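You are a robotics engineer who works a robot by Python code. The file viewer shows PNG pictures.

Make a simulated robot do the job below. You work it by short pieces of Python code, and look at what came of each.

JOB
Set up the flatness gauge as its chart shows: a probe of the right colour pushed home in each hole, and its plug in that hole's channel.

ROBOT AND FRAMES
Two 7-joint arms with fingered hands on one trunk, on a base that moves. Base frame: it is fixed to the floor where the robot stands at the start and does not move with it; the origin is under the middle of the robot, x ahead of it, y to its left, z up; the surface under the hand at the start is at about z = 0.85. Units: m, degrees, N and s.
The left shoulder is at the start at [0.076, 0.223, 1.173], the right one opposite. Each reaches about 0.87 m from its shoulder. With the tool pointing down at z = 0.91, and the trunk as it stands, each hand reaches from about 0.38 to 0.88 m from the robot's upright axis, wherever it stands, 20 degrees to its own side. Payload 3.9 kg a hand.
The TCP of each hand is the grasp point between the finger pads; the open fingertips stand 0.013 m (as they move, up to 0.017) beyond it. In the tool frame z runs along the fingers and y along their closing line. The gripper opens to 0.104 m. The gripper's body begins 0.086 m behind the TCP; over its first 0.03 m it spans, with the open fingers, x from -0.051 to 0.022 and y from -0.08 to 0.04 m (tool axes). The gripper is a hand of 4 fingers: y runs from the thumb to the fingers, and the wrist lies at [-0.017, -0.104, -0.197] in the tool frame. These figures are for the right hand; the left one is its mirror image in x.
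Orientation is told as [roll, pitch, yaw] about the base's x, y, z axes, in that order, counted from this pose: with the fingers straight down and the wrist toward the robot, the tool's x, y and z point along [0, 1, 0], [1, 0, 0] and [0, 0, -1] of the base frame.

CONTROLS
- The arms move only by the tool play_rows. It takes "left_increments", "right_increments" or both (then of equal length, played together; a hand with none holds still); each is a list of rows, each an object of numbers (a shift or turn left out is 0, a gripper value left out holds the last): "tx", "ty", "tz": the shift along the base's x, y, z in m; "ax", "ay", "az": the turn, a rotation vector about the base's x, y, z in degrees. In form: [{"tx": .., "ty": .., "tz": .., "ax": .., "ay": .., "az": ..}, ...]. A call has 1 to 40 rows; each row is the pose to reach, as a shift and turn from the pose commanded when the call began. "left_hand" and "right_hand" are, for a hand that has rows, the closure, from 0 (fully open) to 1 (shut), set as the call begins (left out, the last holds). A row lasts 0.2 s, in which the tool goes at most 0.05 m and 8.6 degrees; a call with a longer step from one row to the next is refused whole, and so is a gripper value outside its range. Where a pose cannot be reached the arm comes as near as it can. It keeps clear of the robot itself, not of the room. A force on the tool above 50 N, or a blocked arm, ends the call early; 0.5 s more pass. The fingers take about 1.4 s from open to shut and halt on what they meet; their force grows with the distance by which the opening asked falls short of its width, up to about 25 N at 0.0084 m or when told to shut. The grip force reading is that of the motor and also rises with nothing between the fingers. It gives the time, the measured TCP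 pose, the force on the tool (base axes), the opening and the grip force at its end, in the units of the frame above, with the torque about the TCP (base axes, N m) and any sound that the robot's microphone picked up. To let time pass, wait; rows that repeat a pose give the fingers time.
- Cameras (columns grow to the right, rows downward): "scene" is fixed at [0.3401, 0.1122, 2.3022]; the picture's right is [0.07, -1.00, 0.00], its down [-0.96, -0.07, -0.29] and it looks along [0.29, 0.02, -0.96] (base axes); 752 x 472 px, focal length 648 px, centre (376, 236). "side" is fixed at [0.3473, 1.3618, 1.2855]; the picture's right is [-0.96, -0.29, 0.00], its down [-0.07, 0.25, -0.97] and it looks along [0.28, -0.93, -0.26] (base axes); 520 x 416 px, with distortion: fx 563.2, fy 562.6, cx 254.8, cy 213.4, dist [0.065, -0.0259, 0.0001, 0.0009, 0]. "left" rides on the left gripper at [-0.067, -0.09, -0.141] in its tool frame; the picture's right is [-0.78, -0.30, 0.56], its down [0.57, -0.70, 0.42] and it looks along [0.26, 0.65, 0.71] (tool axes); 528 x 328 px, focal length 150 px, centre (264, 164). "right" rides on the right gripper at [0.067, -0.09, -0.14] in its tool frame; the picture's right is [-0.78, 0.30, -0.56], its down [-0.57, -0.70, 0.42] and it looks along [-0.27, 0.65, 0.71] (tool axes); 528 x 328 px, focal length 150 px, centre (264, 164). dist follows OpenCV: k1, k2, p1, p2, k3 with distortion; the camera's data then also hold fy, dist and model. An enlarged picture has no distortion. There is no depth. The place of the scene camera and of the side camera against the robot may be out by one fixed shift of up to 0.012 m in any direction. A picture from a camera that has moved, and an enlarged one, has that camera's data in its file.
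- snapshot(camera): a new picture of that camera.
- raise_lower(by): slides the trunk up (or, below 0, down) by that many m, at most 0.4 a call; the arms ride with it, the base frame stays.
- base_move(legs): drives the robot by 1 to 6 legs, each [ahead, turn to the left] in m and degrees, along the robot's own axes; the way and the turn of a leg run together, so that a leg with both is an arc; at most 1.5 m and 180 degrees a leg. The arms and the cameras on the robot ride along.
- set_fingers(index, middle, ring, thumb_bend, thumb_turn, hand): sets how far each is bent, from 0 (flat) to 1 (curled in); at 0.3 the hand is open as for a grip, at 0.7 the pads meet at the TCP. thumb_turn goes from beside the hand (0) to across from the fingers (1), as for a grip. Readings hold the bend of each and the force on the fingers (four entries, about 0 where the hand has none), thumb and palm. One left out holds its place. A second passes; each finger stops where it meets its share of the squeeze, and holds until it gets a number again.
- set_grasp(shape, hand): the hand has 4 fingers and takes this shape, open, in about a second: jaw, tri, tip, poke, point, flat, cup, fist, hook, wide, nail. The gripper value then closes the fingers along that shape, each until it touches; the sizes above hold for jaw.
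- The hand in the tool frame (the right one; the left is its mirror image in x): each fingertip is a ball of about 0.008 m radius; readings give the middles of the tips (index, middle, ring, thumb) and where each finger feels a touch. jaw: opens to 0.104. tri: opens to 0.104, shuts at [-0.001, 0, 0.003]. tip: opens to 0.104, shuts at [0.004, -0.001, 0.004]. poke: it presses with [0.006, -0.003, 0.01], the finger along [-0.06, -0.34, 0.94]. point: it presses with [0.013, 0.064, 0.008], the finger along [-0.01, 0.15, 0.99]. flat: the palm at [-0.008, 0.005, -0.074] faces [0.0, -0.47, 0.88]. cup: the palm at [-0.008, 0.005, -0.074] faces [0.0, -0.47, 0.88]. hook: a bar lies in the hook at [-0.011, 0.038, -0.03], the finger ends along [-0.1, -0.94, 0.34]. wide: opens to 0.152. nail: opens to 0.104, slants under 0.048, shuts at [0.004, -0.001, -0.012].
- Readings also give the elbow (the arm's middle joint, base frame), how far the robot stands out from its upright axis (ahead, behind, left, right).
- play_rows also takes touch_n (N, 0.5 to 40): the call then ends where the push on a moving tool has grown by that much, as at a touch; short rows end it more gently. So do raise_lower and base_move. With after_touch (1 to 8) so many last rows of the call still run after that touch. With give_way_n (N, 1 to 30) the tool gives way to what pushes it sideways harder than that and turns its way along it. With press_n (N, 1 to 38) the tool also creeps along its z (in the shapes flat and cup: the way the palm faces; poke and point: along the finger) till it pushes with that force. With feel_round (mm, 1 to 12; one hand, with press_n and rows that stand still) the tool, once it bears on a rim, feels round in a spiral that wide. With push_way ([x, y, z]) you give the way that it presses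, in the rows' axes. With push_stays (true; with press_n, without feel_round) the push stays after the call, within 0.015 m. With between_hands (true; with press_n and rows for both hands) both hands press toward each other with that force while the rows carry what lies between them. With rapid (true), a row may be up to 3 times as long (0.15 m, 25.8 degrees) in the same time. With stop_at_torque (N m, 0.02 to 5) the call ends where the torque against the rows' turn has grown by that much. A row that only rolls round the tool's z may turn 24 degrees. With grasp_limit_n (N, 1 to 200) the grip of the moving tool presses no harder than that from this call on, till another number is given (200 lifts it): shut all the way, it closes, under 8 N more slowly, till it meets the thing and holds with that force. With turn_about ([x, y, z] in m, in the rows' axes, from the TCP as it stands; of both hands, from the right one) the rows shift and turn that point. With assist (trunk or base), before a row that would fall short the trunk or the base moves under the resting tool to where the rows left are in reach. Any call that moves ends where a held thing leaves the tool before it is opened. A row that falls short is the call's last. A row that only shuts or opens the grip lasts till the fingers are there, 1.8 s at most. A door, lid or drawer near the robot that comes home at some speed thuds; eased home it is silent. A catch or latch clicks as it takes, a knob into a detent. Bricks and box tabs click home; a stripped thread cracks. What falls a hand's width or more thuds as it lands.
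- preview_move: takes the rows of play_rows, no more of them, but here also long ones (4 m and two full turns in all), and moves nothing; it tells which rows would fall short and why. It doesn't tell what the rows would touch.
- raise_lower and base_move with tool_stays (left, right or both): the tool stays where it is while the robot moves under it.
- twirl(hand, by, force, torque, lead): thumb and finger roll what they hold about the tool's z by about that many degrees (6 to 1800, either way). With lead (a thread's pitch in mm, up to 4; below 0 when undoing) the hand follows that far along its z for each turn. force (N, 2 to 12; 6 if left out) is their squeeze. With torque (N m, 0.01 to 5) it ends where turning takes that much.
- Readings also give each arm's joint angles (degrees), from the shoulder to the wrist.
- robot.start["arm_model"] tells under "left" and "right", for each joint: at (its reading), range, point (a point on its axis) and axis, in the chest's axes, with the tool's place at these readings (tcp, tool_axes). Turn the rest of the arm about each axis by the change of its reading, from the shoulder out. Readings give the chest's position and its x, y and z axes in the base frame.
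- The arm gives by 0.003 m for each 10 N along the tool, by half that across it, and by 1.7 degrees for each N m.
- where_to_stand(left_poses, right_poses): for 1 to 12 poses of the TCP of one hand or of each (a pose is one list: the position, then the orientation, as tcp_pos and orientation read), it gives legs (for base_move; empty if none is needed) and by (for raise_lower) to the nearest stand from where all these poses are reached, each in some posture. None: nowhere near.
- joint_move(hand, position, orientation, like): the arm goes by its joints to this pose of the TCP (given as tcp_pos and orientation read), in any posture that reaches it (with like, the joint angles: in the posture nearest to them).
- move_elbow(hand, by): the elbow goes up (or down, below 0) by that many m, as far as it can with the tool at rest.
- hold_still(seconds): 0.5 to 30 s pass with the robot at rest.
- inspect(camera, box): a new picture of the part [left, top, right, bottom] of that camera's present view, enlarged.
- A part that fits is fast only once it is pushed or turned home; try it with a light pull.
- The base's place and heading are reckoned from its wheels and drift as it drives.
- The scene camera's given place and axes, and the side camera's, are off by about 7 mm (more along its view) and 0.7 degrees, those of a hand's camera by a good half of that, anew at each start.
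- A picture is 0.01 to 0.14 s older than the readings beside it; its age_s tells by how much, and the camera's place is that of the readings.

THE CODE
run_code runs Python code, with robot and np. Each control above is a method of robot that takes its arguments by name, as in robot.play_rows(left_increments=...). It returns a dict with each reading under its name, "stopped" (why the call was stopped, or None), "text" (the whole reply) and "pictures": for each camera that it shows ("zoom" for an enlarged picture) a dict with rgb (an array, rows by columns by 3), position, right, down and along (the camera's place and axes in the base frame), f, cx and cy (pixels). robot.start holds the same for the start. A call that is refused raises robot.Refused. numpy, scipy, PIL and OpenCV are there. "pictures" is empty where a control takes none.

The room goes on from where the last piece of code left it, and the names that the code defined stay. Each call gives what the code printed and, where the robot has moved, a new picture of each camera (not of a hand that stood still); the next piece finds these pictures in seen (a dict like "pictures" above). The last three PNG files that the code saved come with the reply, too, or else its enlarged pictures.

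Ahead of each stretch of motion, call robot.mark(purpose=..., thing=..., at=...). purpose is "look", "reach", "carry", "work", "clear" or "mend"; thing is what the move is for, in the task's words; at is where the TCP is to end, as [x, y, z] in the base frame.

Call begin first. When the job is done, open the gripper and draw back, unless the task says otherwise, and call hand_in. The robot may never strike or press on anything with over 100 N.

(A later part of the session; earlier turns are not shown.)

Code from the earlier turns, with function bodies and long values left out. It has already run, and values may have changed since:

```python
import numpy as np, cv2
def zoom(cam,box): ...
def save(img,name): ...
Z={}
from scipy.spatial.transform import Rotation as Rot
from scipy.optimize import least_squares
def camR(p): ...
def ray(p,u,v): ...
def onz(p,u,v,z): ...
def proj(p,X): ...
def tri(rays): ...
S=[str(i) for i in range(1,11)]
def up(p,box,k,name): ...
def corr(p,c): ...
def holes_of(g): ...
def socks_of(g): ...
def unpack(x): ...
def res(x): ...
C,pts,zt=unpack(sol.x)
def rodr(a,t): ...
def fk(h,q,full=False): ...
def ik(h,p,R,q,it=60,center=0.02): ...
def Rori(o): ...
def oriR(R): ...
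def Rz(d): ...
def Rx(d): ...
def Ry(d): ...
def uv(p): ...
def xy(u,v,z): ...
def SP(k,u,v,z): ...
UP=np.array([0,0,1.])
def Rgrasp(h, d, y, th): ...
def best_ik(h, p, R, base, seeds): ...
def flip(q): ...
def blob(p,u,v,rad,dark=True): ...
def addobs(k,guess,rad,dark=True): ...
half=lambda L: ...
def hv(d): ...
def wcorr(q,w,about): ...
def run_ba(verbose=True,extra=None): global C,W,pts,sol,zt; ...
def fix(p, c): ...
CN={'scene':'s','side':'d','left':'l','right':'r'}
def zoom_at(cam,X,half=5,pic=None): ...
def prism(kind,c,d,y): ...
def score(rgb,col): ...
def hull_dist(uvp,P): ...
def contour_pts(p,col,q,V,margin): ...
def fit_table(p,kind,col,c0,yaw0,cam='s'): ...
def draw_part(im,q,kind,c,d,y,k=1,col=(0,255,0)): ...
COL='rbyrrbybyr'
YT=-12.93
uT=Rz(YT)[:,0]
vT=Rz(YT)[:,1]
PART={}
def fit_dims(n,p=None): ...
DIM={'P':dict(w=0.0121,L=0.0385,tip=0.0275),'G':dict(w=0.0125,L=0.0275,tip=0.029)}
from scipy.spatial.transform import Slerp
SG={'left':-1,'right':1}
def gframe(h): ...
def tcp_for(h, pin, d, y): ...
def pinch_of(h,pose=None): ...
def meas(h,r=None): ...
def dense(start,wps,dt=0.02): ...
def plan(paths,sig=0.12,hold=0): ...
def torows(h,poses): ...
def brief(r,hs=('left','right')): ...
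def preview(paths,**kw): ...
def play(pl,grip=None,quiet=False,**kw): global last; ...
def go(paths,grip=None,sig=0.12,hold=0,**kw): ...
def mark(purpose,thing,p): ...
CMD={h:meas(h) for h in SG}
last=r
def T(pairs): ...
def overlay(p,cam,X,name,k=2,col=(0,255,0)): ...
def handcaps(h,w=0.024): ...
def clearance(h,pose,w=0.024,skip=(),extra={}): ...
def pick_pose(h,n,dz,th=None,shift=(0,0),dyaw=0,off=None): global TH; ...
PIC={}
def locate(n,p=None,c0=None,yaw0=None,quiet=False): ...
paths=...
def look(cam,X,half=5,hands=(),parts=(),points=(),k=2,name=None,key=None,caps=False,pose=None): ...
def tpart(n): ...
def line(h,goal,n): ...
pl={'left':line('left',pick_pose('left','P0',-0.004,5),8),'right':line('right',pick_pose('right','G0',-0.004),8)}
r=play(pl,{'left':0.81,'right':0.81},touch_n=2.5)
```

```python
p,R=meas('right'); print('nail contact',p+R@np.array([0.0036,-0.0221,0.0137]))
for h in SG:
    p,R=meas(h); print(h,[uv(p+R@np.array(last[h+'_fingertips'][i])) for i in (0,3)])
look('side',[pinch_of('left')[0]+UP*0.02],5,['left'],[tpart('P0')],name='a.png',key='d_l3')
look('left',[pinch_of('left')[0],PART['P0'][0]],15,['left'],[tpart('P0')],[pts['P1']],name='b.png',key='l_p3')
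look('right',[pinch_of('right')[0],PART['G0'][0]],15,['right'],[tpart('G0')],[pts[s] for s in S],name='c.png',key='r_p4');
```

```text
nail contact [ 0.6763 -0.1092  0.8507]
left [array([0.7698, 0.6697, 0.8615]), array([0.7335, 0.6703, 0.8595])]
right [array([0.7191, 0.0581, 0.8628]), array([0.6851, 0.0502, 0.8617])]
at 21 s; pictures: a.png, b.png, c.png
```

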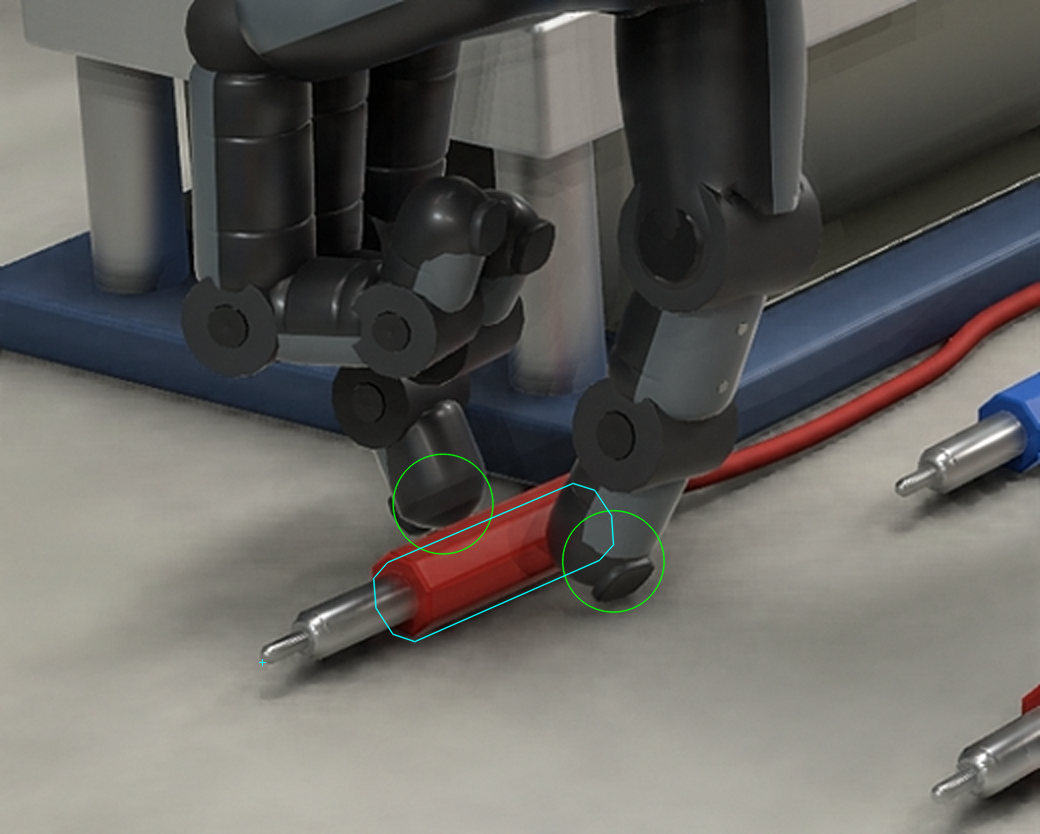

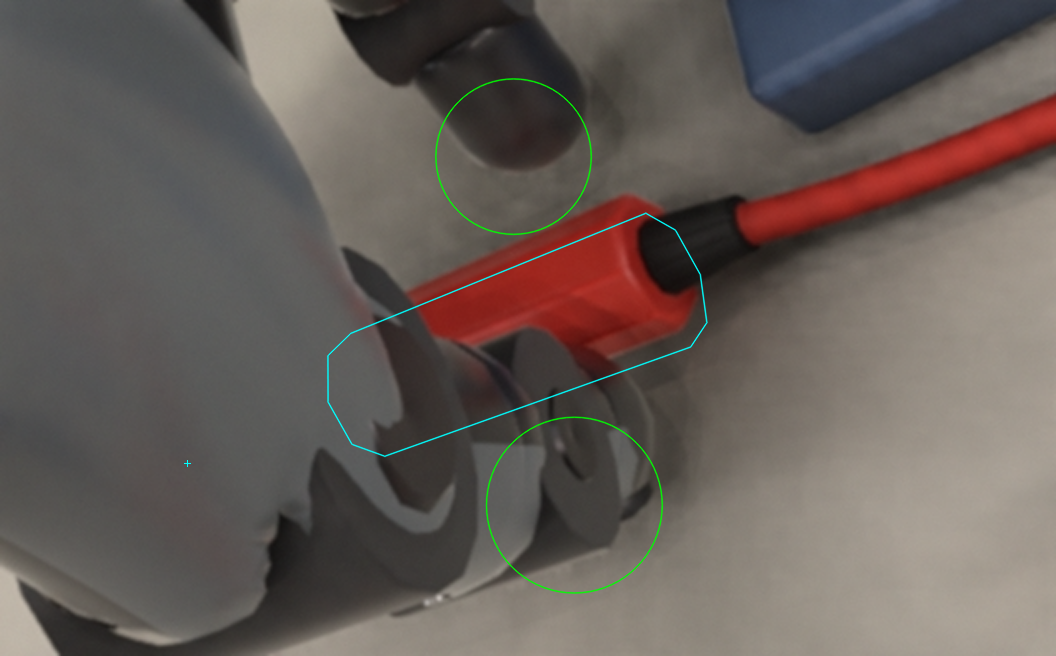

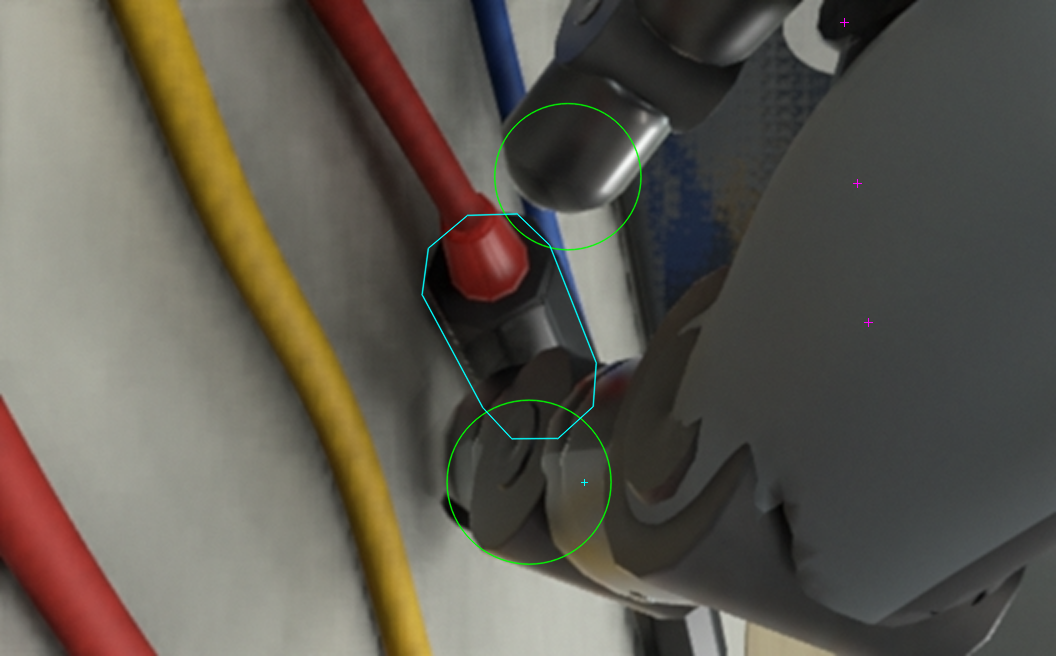

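```python
def rot_about(pose,axis,deg,pt):
    R=Rot.from_rotvec(np.asarray(axis)/np.linalg.norm(axis)*np.radians(deg)).as_matrix(); return (R@(pose[0]-pt)+pt,R@pose[1])
def shift(pose,d): return (pose[0]+d,pose[1])
gR=shift(CMD['right'],-UP*0.0013); gL=shift(CMD['left'],-UP*0.0003)
r=play({'left':[gL]*3,'right':[gR]*3},{'left':0.91,'right':1.0})
for h in SG: print(h,r[h+'_fingertips'],r.get(h+'_touch'),r[h+'_finger forces'],r[h+'_bend'])
look('side',[pinch_of('left')[0]+UP*0.02],5,['left'],[tpart('P0')],name='a.png')
look('scene',[pinch_of('right')[0]],5,['right'],[tpart('G0')],name='b.png',k=1)
look('right',[pinch_of('right')[0],PART['G0'][0]],15,['right'],[tpart('G0')],name='c.png',key='r_g0');
```

```text
t 22.2 stopped: None | ["left joints allow a turn about the tool's z of: [80.0, -100.0]", "right joints allow a turn about the tool's z of: [90.0, -160.0]"] {}
  left pinch uv [0.752  0.6675 0.8659] err mm [-0.1 -3.2  6.1] [-0.  -0.1 -0.2] F [ 0.7 -0.3  5.9] w 0.0101 gf 8.2 q [ 18  43 -23  82  20 -52  36]
  right pinch uv [0.7023 0.0534 0.8593] err mm [-0.1 -0.5 -1.4] [ 0.1 -0.3 -0.2] F [ 0.6 -1.3  1.4] w 0.0059 gf 11.0 q [ 32  35 -66  86 -22 -80  58]
left [[-0.0077, 0.0049, 0.0027], [0.0114, -0.0033, -0.0517], [0.0294, -0.0066, -0.0599], [0.0023, -0.0063, 0.0006]] [[-0.0031, 0.0038, 0.0079], None, None, [-0.0008, -0.0052, 0.0083]] [7.6, 0.1, 0.0, 0.1, 8.1, 0.0] [0.72, 0.97, 0.99, 0.67, 1.0]
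right [[0.0069, 0.0077, 0.0039], [-0.0112, -0.0039, -0.0473], [-0.0298, -0.0073, -0.0571], [-0.0025, -0.0124, 0.0021]] [[0.0064, 0.0043, 0.005], None, None, [0.001, -0.0075, 0.0045]] [12.7, 0.0, 0.0, 0.1, 11.5, 0.0] [0.69, 0.95, 0.97, 0.66, 1.0]
at 22 s; pictures: scene, right, left, side, a.png, b.png, c.png
```

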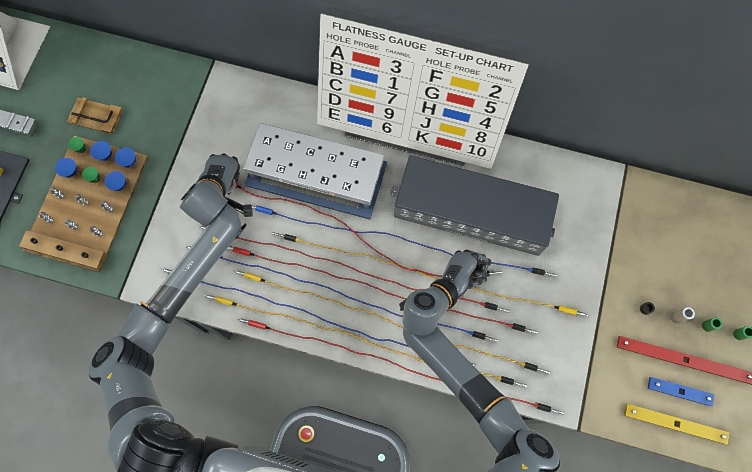

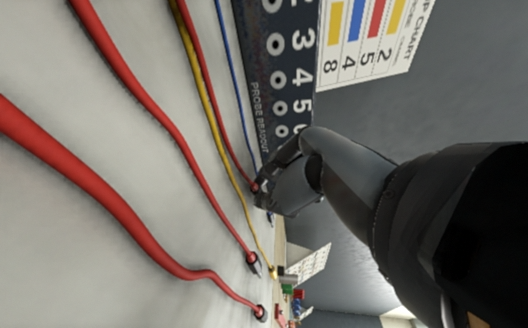

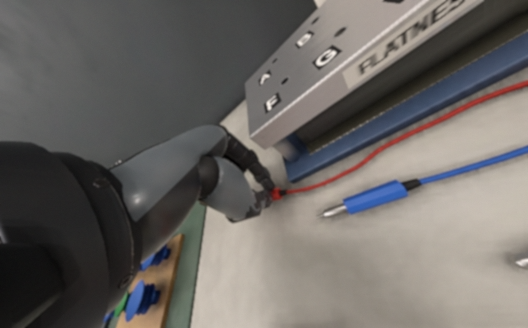

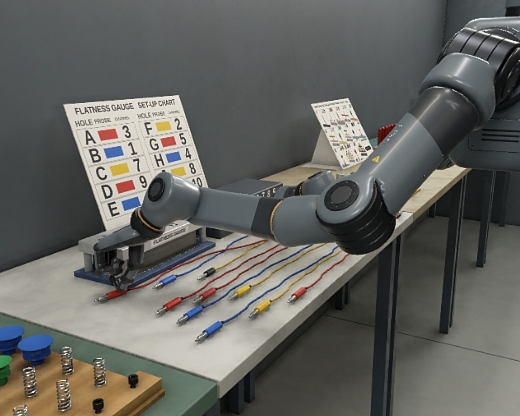

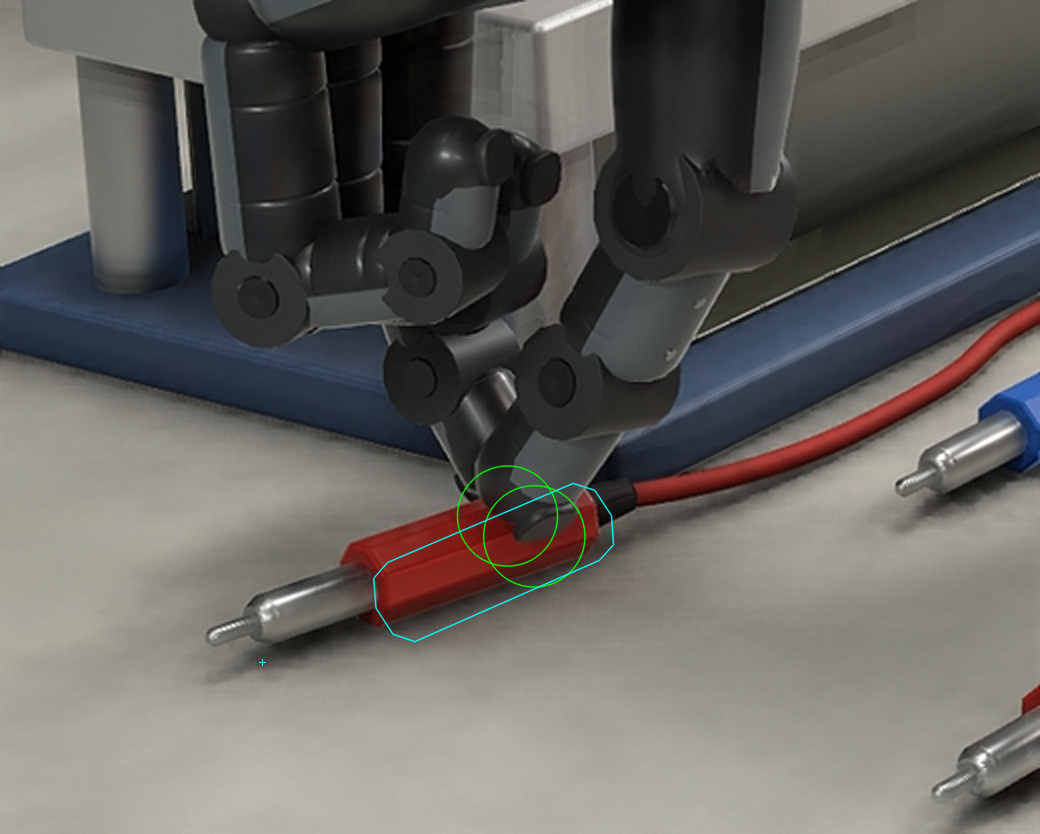

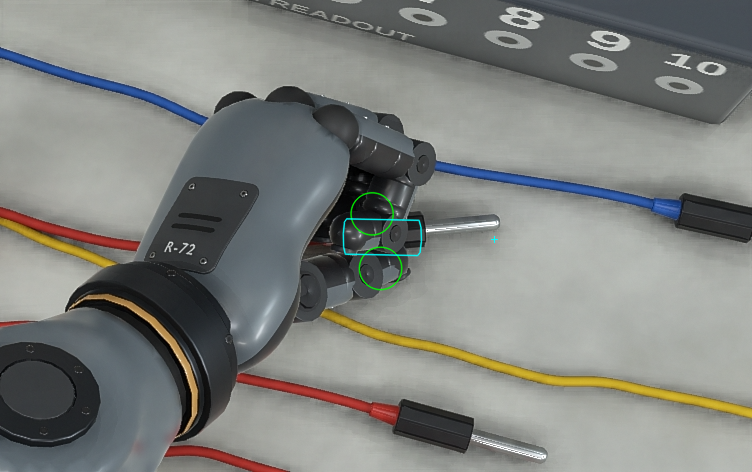

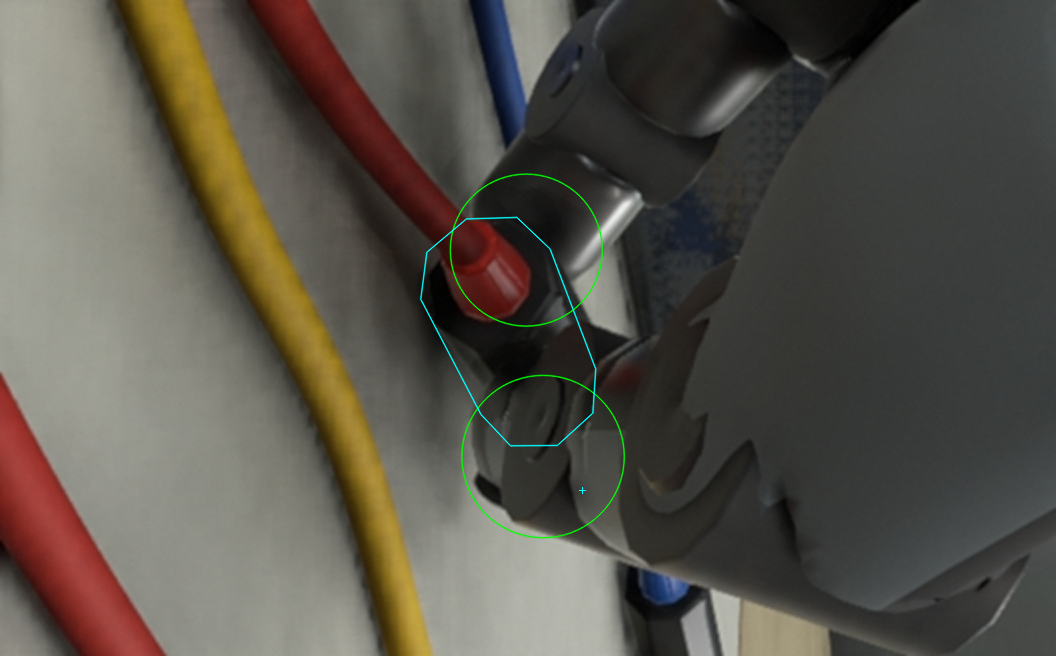

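```python
print(last['text'].split('\n')[-3:])
Z['r_g0pose']=meas('right'); G0pose=CMD['right']
cL=CMD['left']; sh=xy(-0.012,0.045,0)
mark('carry','red probe, clear of the gauge corner',cL[0]+sh)
r=go({'left':[shift(cL,sh)+(0.06,)],'right':[shift(CMD['right'],UP*0.008)+(0.04,),shift(CMD['right'],xy(0,0.03,0.02))+(0.06,)]})
for h in SG: print(h,r[h+'_fingertips'],r.get(h+'_touch'),r[h+'_finger forces'],r[h+'_bend'])
look('side',[pinch_of('left')[0]+UP*0.02],5,['left'],[tpart('P0')],name='a.png',key='d_l4')
look('scene',[pinch_of('right')[0]],5,['right'],name='b.png',k=1)
look('right',[pinch_of('right')[0]],15,['right'],name='c.png',key='r_g0b');
```

```text
['stands out: [0.69, 0.237, 0.482, 0.426]', 'chest position: [0.1508, 0.244, 1.2713]', 'chest axes: [[0.9707, -0.2404, 0.0007], [0.2404, 0.9707, 0.0005], [-0.0008, -0.0003, 1.0]]']
t 24.1 stopped: None | ["left joints allow a turn about the tool's z of: [80.0, -110.0]", "right joints allow a turn about the tool's z of: [90.0, -160.0]"] {}
  left pinch uv [0.7398 0.7133 0.8622] err mm [-0.3 -2.4  2.4] [-0.1  0.1 -0. ] F [-0.2 -0.8  1.7] w 0.0112 gf 3.3 q [ 16  47 -20  81  25 -49  31]
  right pinch uv [0.7027 0.0848 0.8795] err mm [ 0.3  0.9 -1.2] [-0.  -0.1  0. ] F [-0.3  0.4 -0.6] w 0.0094 gf 11.3 q [ 33  32 -66  87 -22 -84  55]
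left [[-0.0087, 0.0113, 0.0042], [0.0106, -0.0035, -0.0481], [0.0295, -0.0066, -0.0564], [0.0002, -0.0128, 0.0013]] [[-0.006, 0.006, 0.0058], None, None, [-0.0026, -0.0069, 0.0053]] [1.6, 0.0, 0.1, 0.0, 0.8, 0.0] [0.67, 0.94, 0.96, 0.65, 1.0]
right [[0.008, 0.0085, 0.0042], [-0.0111, -0.0019, -0.0575], [-0.0297, -0.0047, -0.0637], [-0.0006, -0.0135, 0.0018]] [[0.007, 0.005, 0.0043], None, None, [0.002, -0.0077, 0.0044]] [9.9, 0.0, 0.1, 0.0, 9.9, 0.0] [0.69, 1.0, 1.0, 0.66, 1.0]
at 24 s; pictures: scene, right, left, side, a.png, b.png, c.png
```

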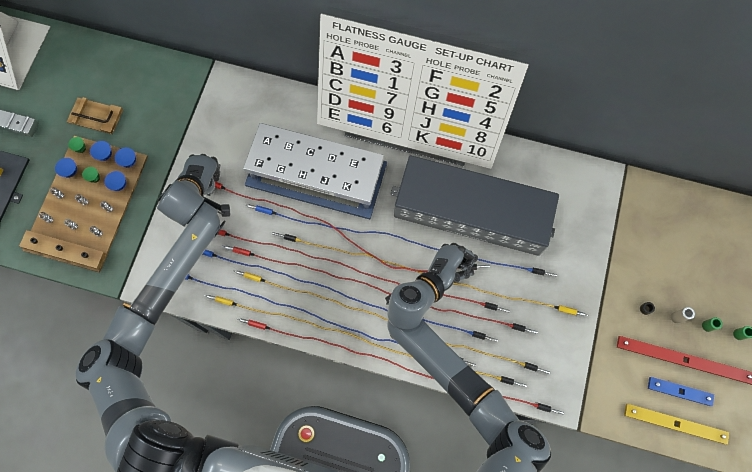

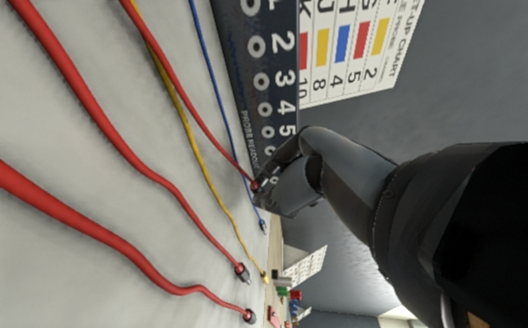

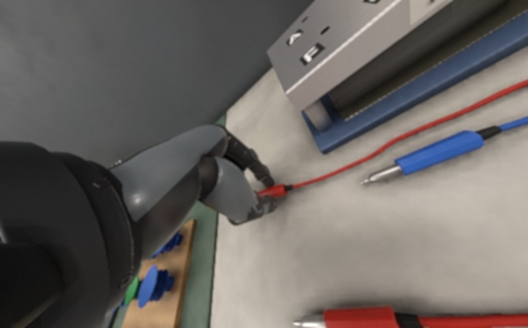

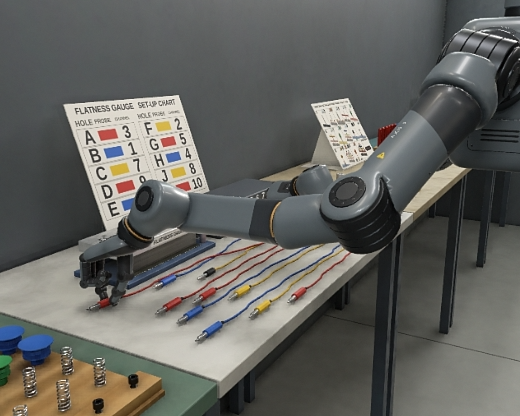

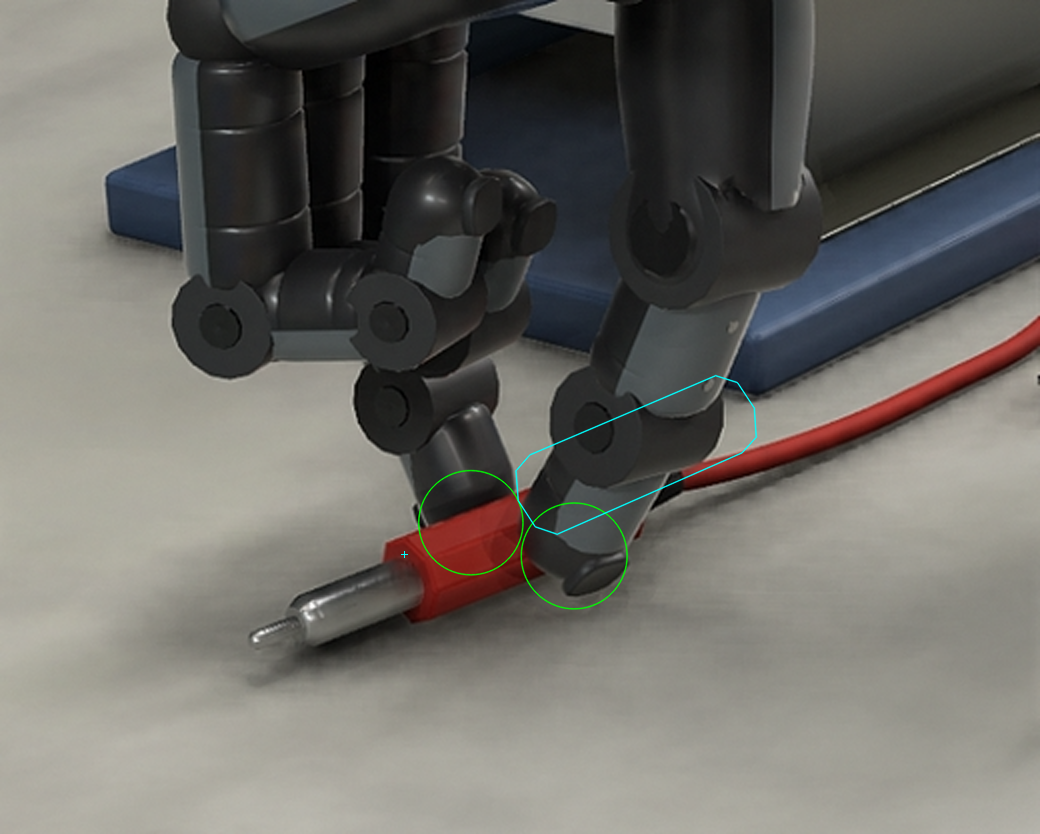

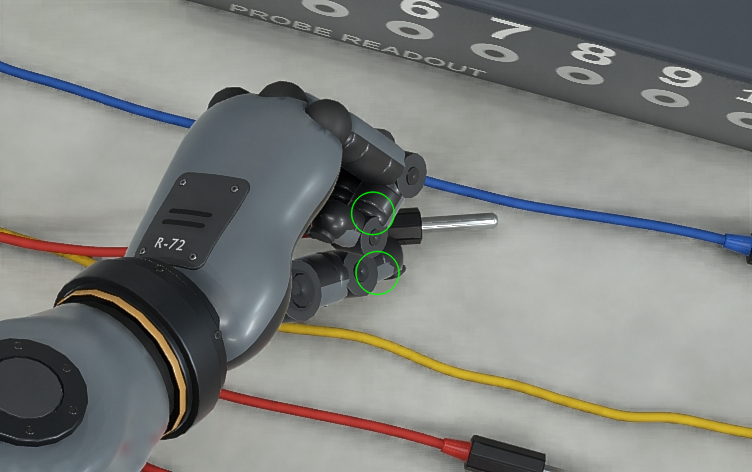

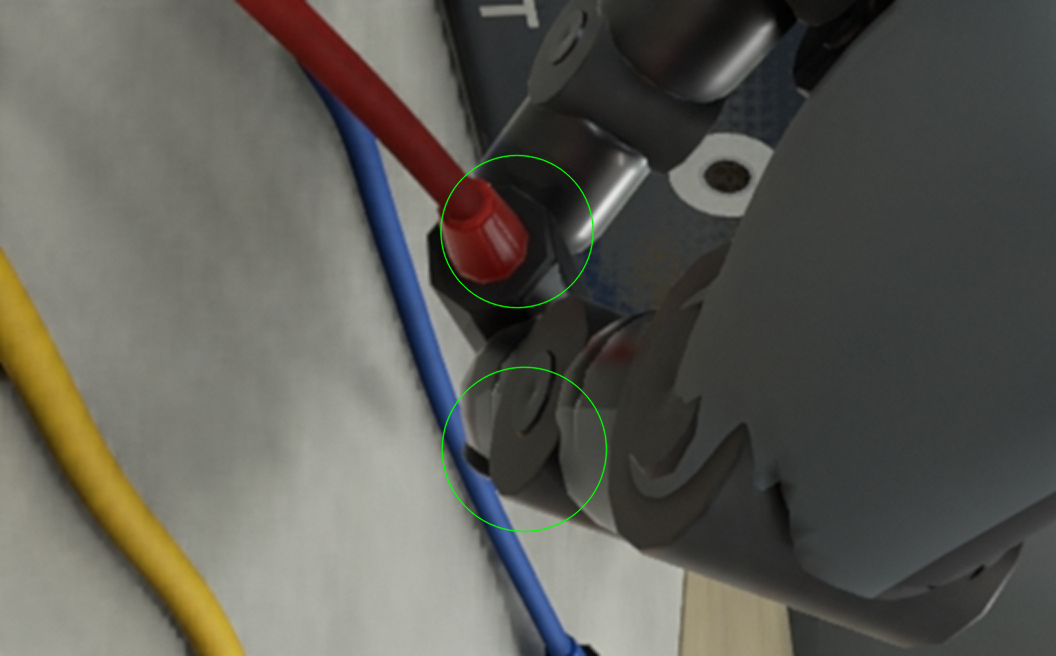

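```python
def latest(cam):
    return last['pictures'][cam] if cam in last.get('pictures',{}) else seen[cam]
print(last['pictures'].keys())
CMD['left']=shift(CMD['left'],xy(0,-0.002,0.0015))
yaw=YT+85; pin=pinch_of('left')[0]; PART['P0']=(np.r_[(pin+Rz(yaw)[:,0]*0.006)[:2],zt+0.006],yaw)
g=pick_pose('left','P0',0.008); print(clearance('left',g))
mark('reach','red probe',g[0])
r=go({'left':[CMD['left']+(0.001,),shift(CMD['left'],UP*0.002)+(0.008,),g]},{'left':0.77})
save(locate('P0'),'c.png')
look('side',[pinch_of('left')[0]+UP*0.02],5,['left'],[tpart('P0')],name='a.png',key='d_l5')
look('left',[pinch_of('left')[0],PART['P0'][0]],15,['left'],[tpart('P0')],[pts['P1']],name='b.png',key='l_p5');
```

```text
dict_keys([])
{'plate': (10, 'idx'), 'under': (17, 'idx'), 'table': (16, 'thumb')}
t 27.3 stopped: None | ["left joints allow a turn about the tool's z of: [120.0, -80.0]"] {}
  left pinch uv [0.7395 0.7132 0.8661] err mm [-0.5 -0.5 -1.4] [0.3 0.2 0. ] F [-0.8 -0.4  0.1] w 0.0248 gf 0.1 q [ 18  40 -34  75 -26 -59  46]
P0 uv [0.7232 0.718  0.8576] rel yaw 140.0 res 0.84
at 27 s; pictures: scene, left, side, c.png, a.png, b.png
```

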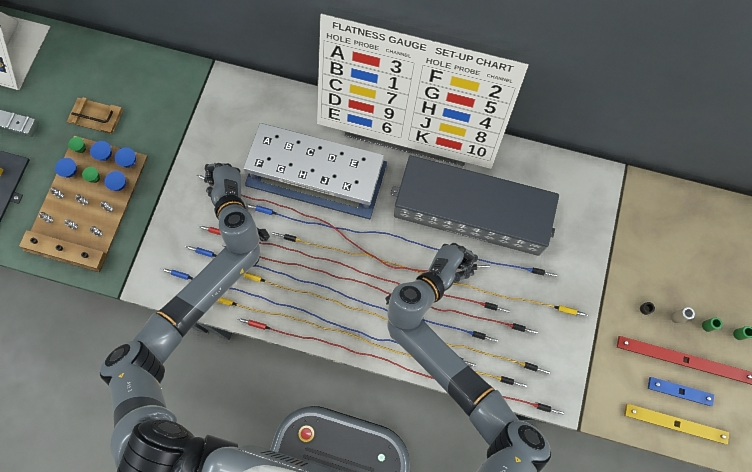

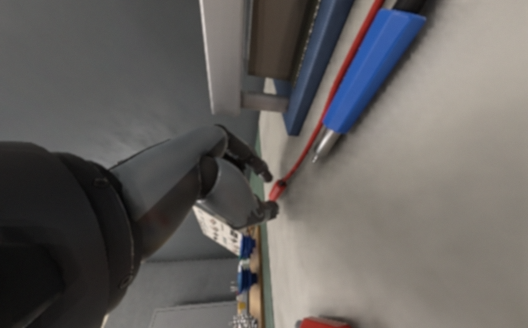

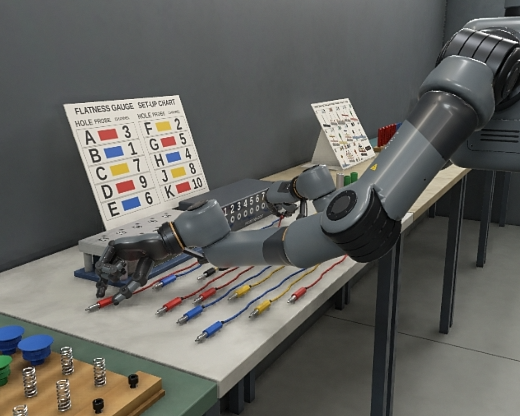

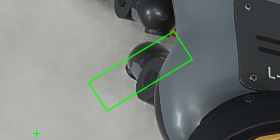

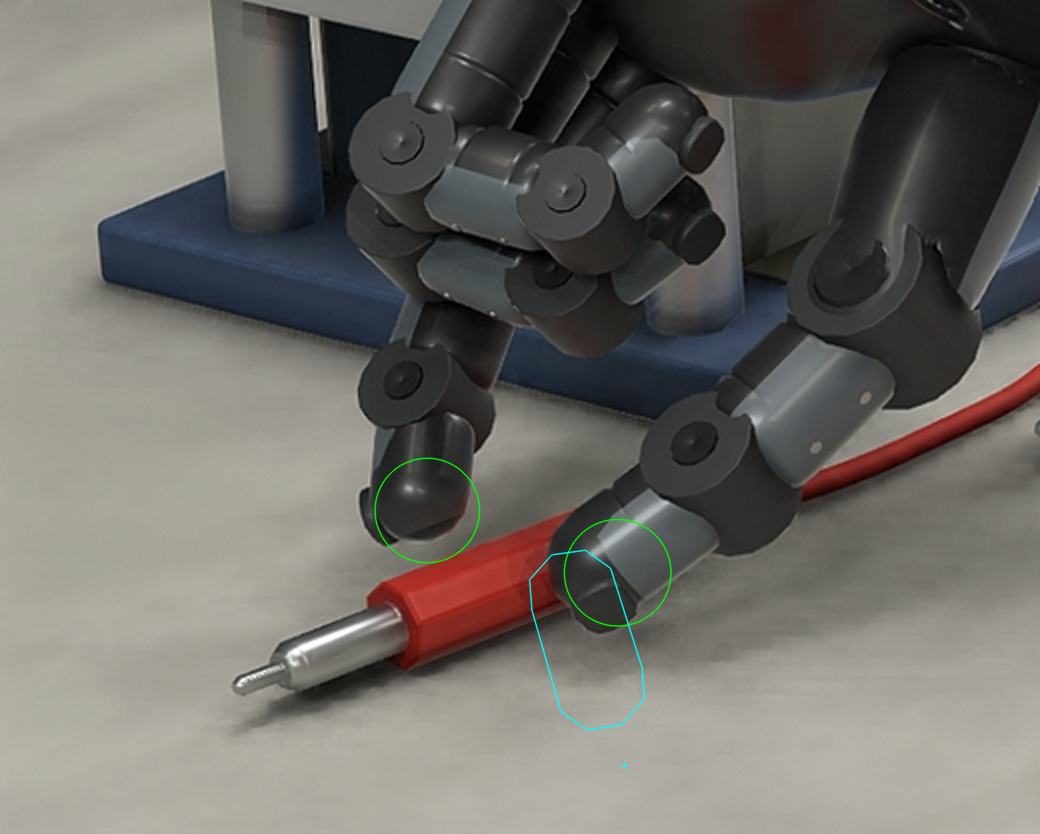

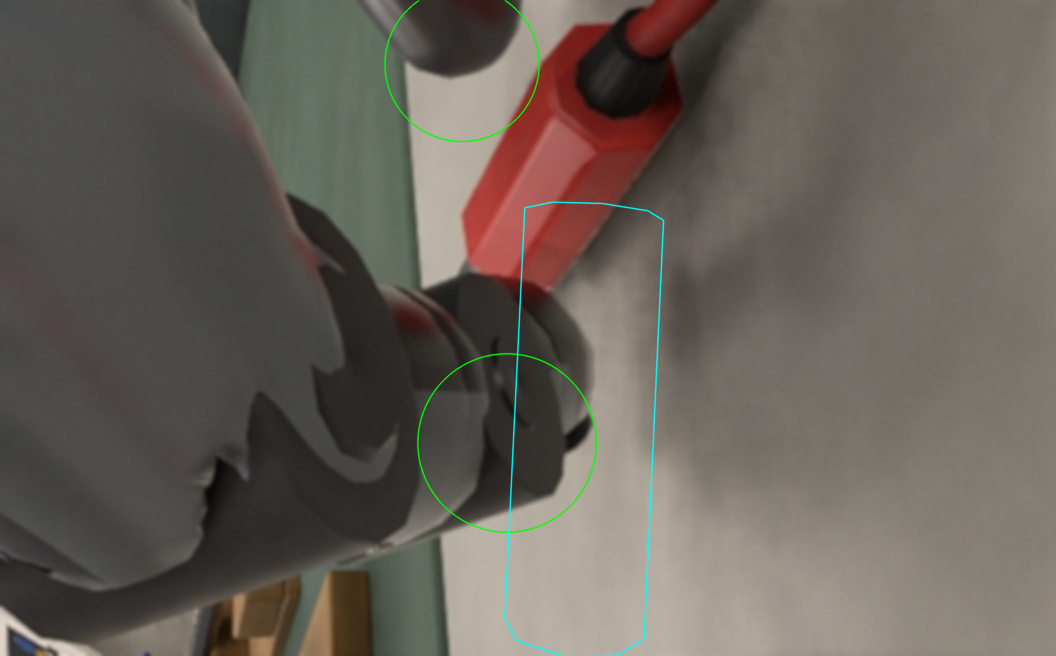

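```python
def R2(key,u,v,k=2): return ray(fix(Z[key],Z[key]['cam']),(u+0.5)/k-0.5,(v+0.5)/k-0.5)
look('scene',[pinch_of('left')[0]+vT*0.02],5,['left'],name='a.png',key='s_l5',k=2)
def fit_part(kind,feats,c0,d0,zfix=None,sig_d=None):
    # feats: (key,u,v,s) s = place along the axis from the body's middle ; or (key,u,v,None) = some point on the axis
    def unp(x):
        d=d0+x[3]*e1+x[4]*e2; return x[:3],d/np.linalg.norm(d)
    d0=d0/np.linalg.norm(d0); e1=np.cross(d0,UP if abs(d0[2])<0.8 else uT); e1/=np.linalg.norm(e1); e2=np.cross(d0,e1)
    def rs(x):
        c,d=unp(x); r=[]
        for key,u,v,s in feats:
            o,w=R2(key,u,v)
            if s is None:
                n=np.cross(w,d); r.append([(c-o)@n/np.linalg.norm(n)/0.0004])
            else: r.append(np.cross(c+d*s-o,w)/0.0004)
        r.append((c-c0)/0.01); r.append(x[3:]/np.radians(sig_d or 10))
        if zfix is not None: r.append([(c[2]-zfix)/0.0005,d[2]/0.005])
        return np.concatenate(r)
    s=least_squares(rs,np.r_[c0,0,0],x_scale=0.001); c,d=unp(s.x)
    return c,d,np.round(s.fun*0.4,1)
STIP={k:DIM[k]['L']/2+DIM[k]['tip'] for k in DIM}; SFR={k:DIM[k]['L']/2 for k in DIM}
c,d,e=fit_part('P',[('d_l5',236,685,STIP['P']-0.0008),('d_l5',394,630,SFR['P']),('l_p5',620,85,-SFR['P']),('l_p5',508,245,None)],pinch_of('left')[0],vT,zt+0.006)
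print(uv(c),np.degrees(np.arctan2(d@vT,d@uT)),e)
```

```text
[0.7471 0.7109 0.8575] 78.35537526159673 [-0.1 -0.1  0.1  0.1  0.2 -0.2  0.  -0.1 -0.  -0.   0.2 -0.2 -0.4  0.5  0.   0.  -0. ]
at 27 s; pictures: a.png
```

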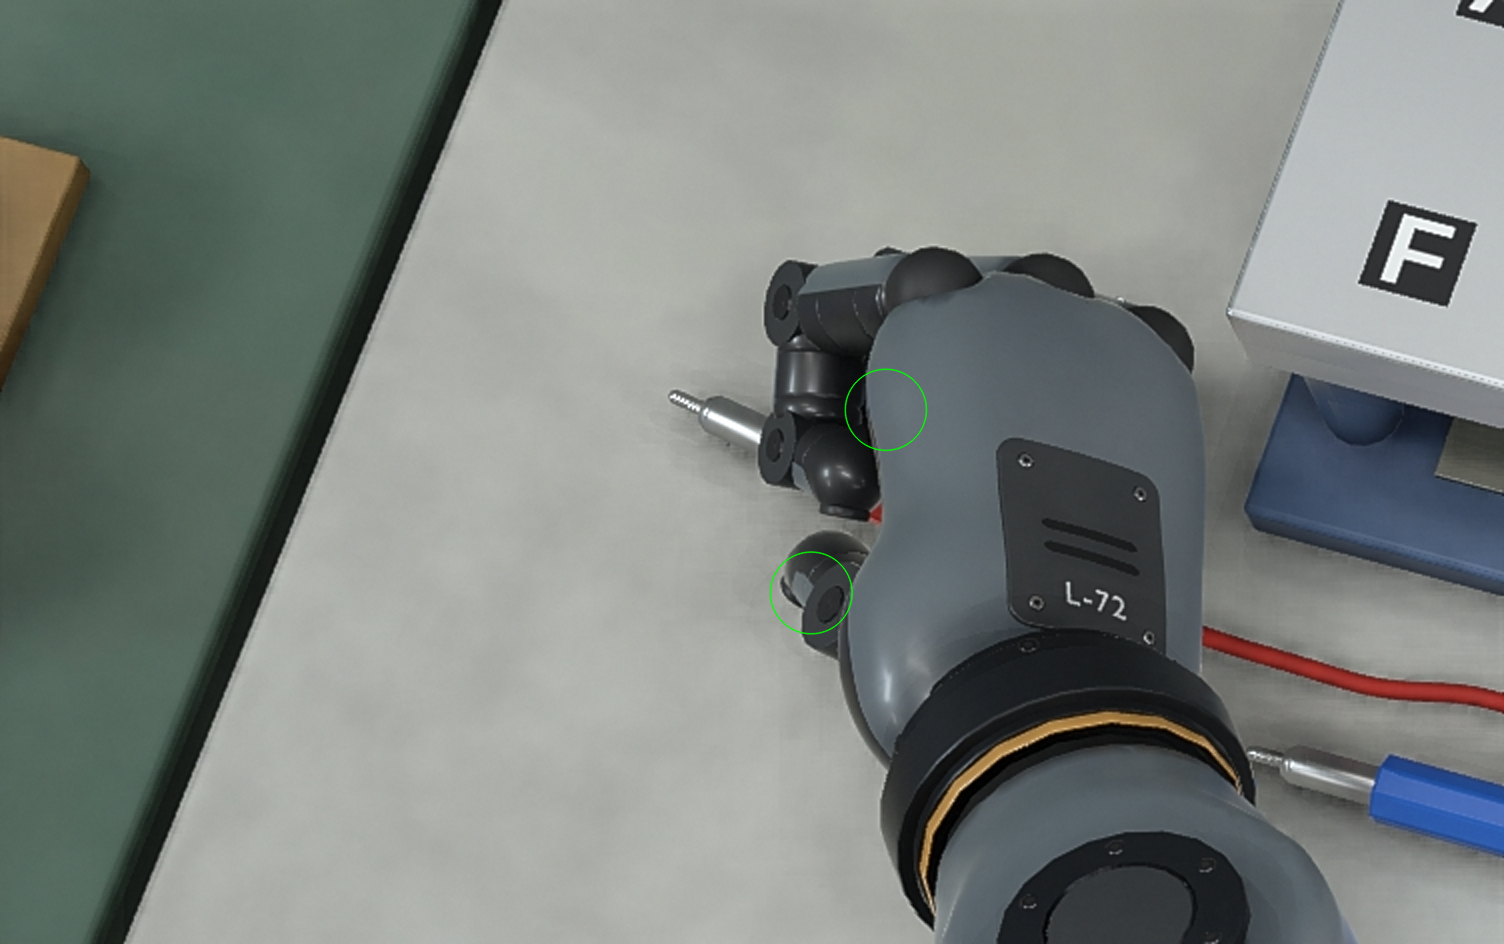

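```python
c,d,e=fit_part('P',[('d_l5',236,685,STIP['P']-0.0008),('d_l5',394,630,SFR['P']),('l_p5',620,85,-SFR['P']),('l_p5',508,245,None),('s_l5',670,395,STIP['P']),('s_l5',760,432,None)],pinch_of('left')[0],vT,zt+0.006)
print(uv(c),np.degrees(np.arctan2(d@vT,d@uT)),e)
PART['P0']=(c,np.degrees(np.arctan2(d[1],d[0])))
pin=pinch_of('left')[0]; g=shift(CMD['left'],xy(0.003,-0.0005,0.8605-pin[2]))
r=play({'left':line('left',g,3)},{'left':0.81})
r=play({'left':[g]*2},{'left':1.0},grasp_limit_n=6)
h='left'; print(h,r[h+'_fingertips'],r.get(h+'_touch'),r[h+'_finger forces'],r[h+'_bend'])
look('side',[pinch_of('left')[0]+UP*0.02],5,['left'],[tpart('P0')],name='a.png',key='d_l6')
look('left',[pinch_of('left')[0]],15,['left'],[tpart('P0')],name='b.png',key='l_p6')
look('scene',[pinch_of('left')[0]+vT*0.02],5,['left'],[tpart('P0')],name='c.png',key='s_l6',k=2);
```

```text
[0.747  0.7121 0.8579] 80.83320223856825 [-0.3 -0.4  0.3 -0.1  0.2 -0.5 -0.4  0.4 -0.  -0.4  0.5  0.2  0.3 -0.3  0.3 -0.1 -0.4  0.4 -0.   0.3  0.5]
t 28.3 stopped: None | ["left joints allow a turn about the tool's z of: [120.0, -80.0]"] {}
  left pinch uv [0.7439 0.7143 0.8609] err mm [0.8 1.1 0.4] [0.3 0.  0. ] F [-0.   0.6  0.7] w 0.0195 gf 0.1 q [ 19  40 -35  73 -26 -58  48]
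t 29.8 stopped: None | ["left joints allow a turn about the tool's z of: [120.0, -80.0]"] {}
  left pinch uv [0.744  0.714  0.8604] err mm [ 0.9  0.7 -0.1] [0.3 0.  0. ] F [0.3 0.5 1. ] w 0.007 gf 6.2 q [ 19  40 -35  73 -26 -58  48]
left [[-0.009, 0.0096, 0.0041], [0.0103, -0.0032, -0.0533], [0.0305, -0.0069, -0.0612], [0.0013, -0.0132, 0.0021]] [[-0.0053, 0.0034, 0.0048], None, None, [-0.003, -0.008, 0.0036]] [6.1, 0.0, 0.0, 0.0, 5.1, 0.1] [0.68, 0.98, 1.0, 0.66, 1.0]
at 30 s; pictures: scene, left, side, a.png, b.png, c.png
```

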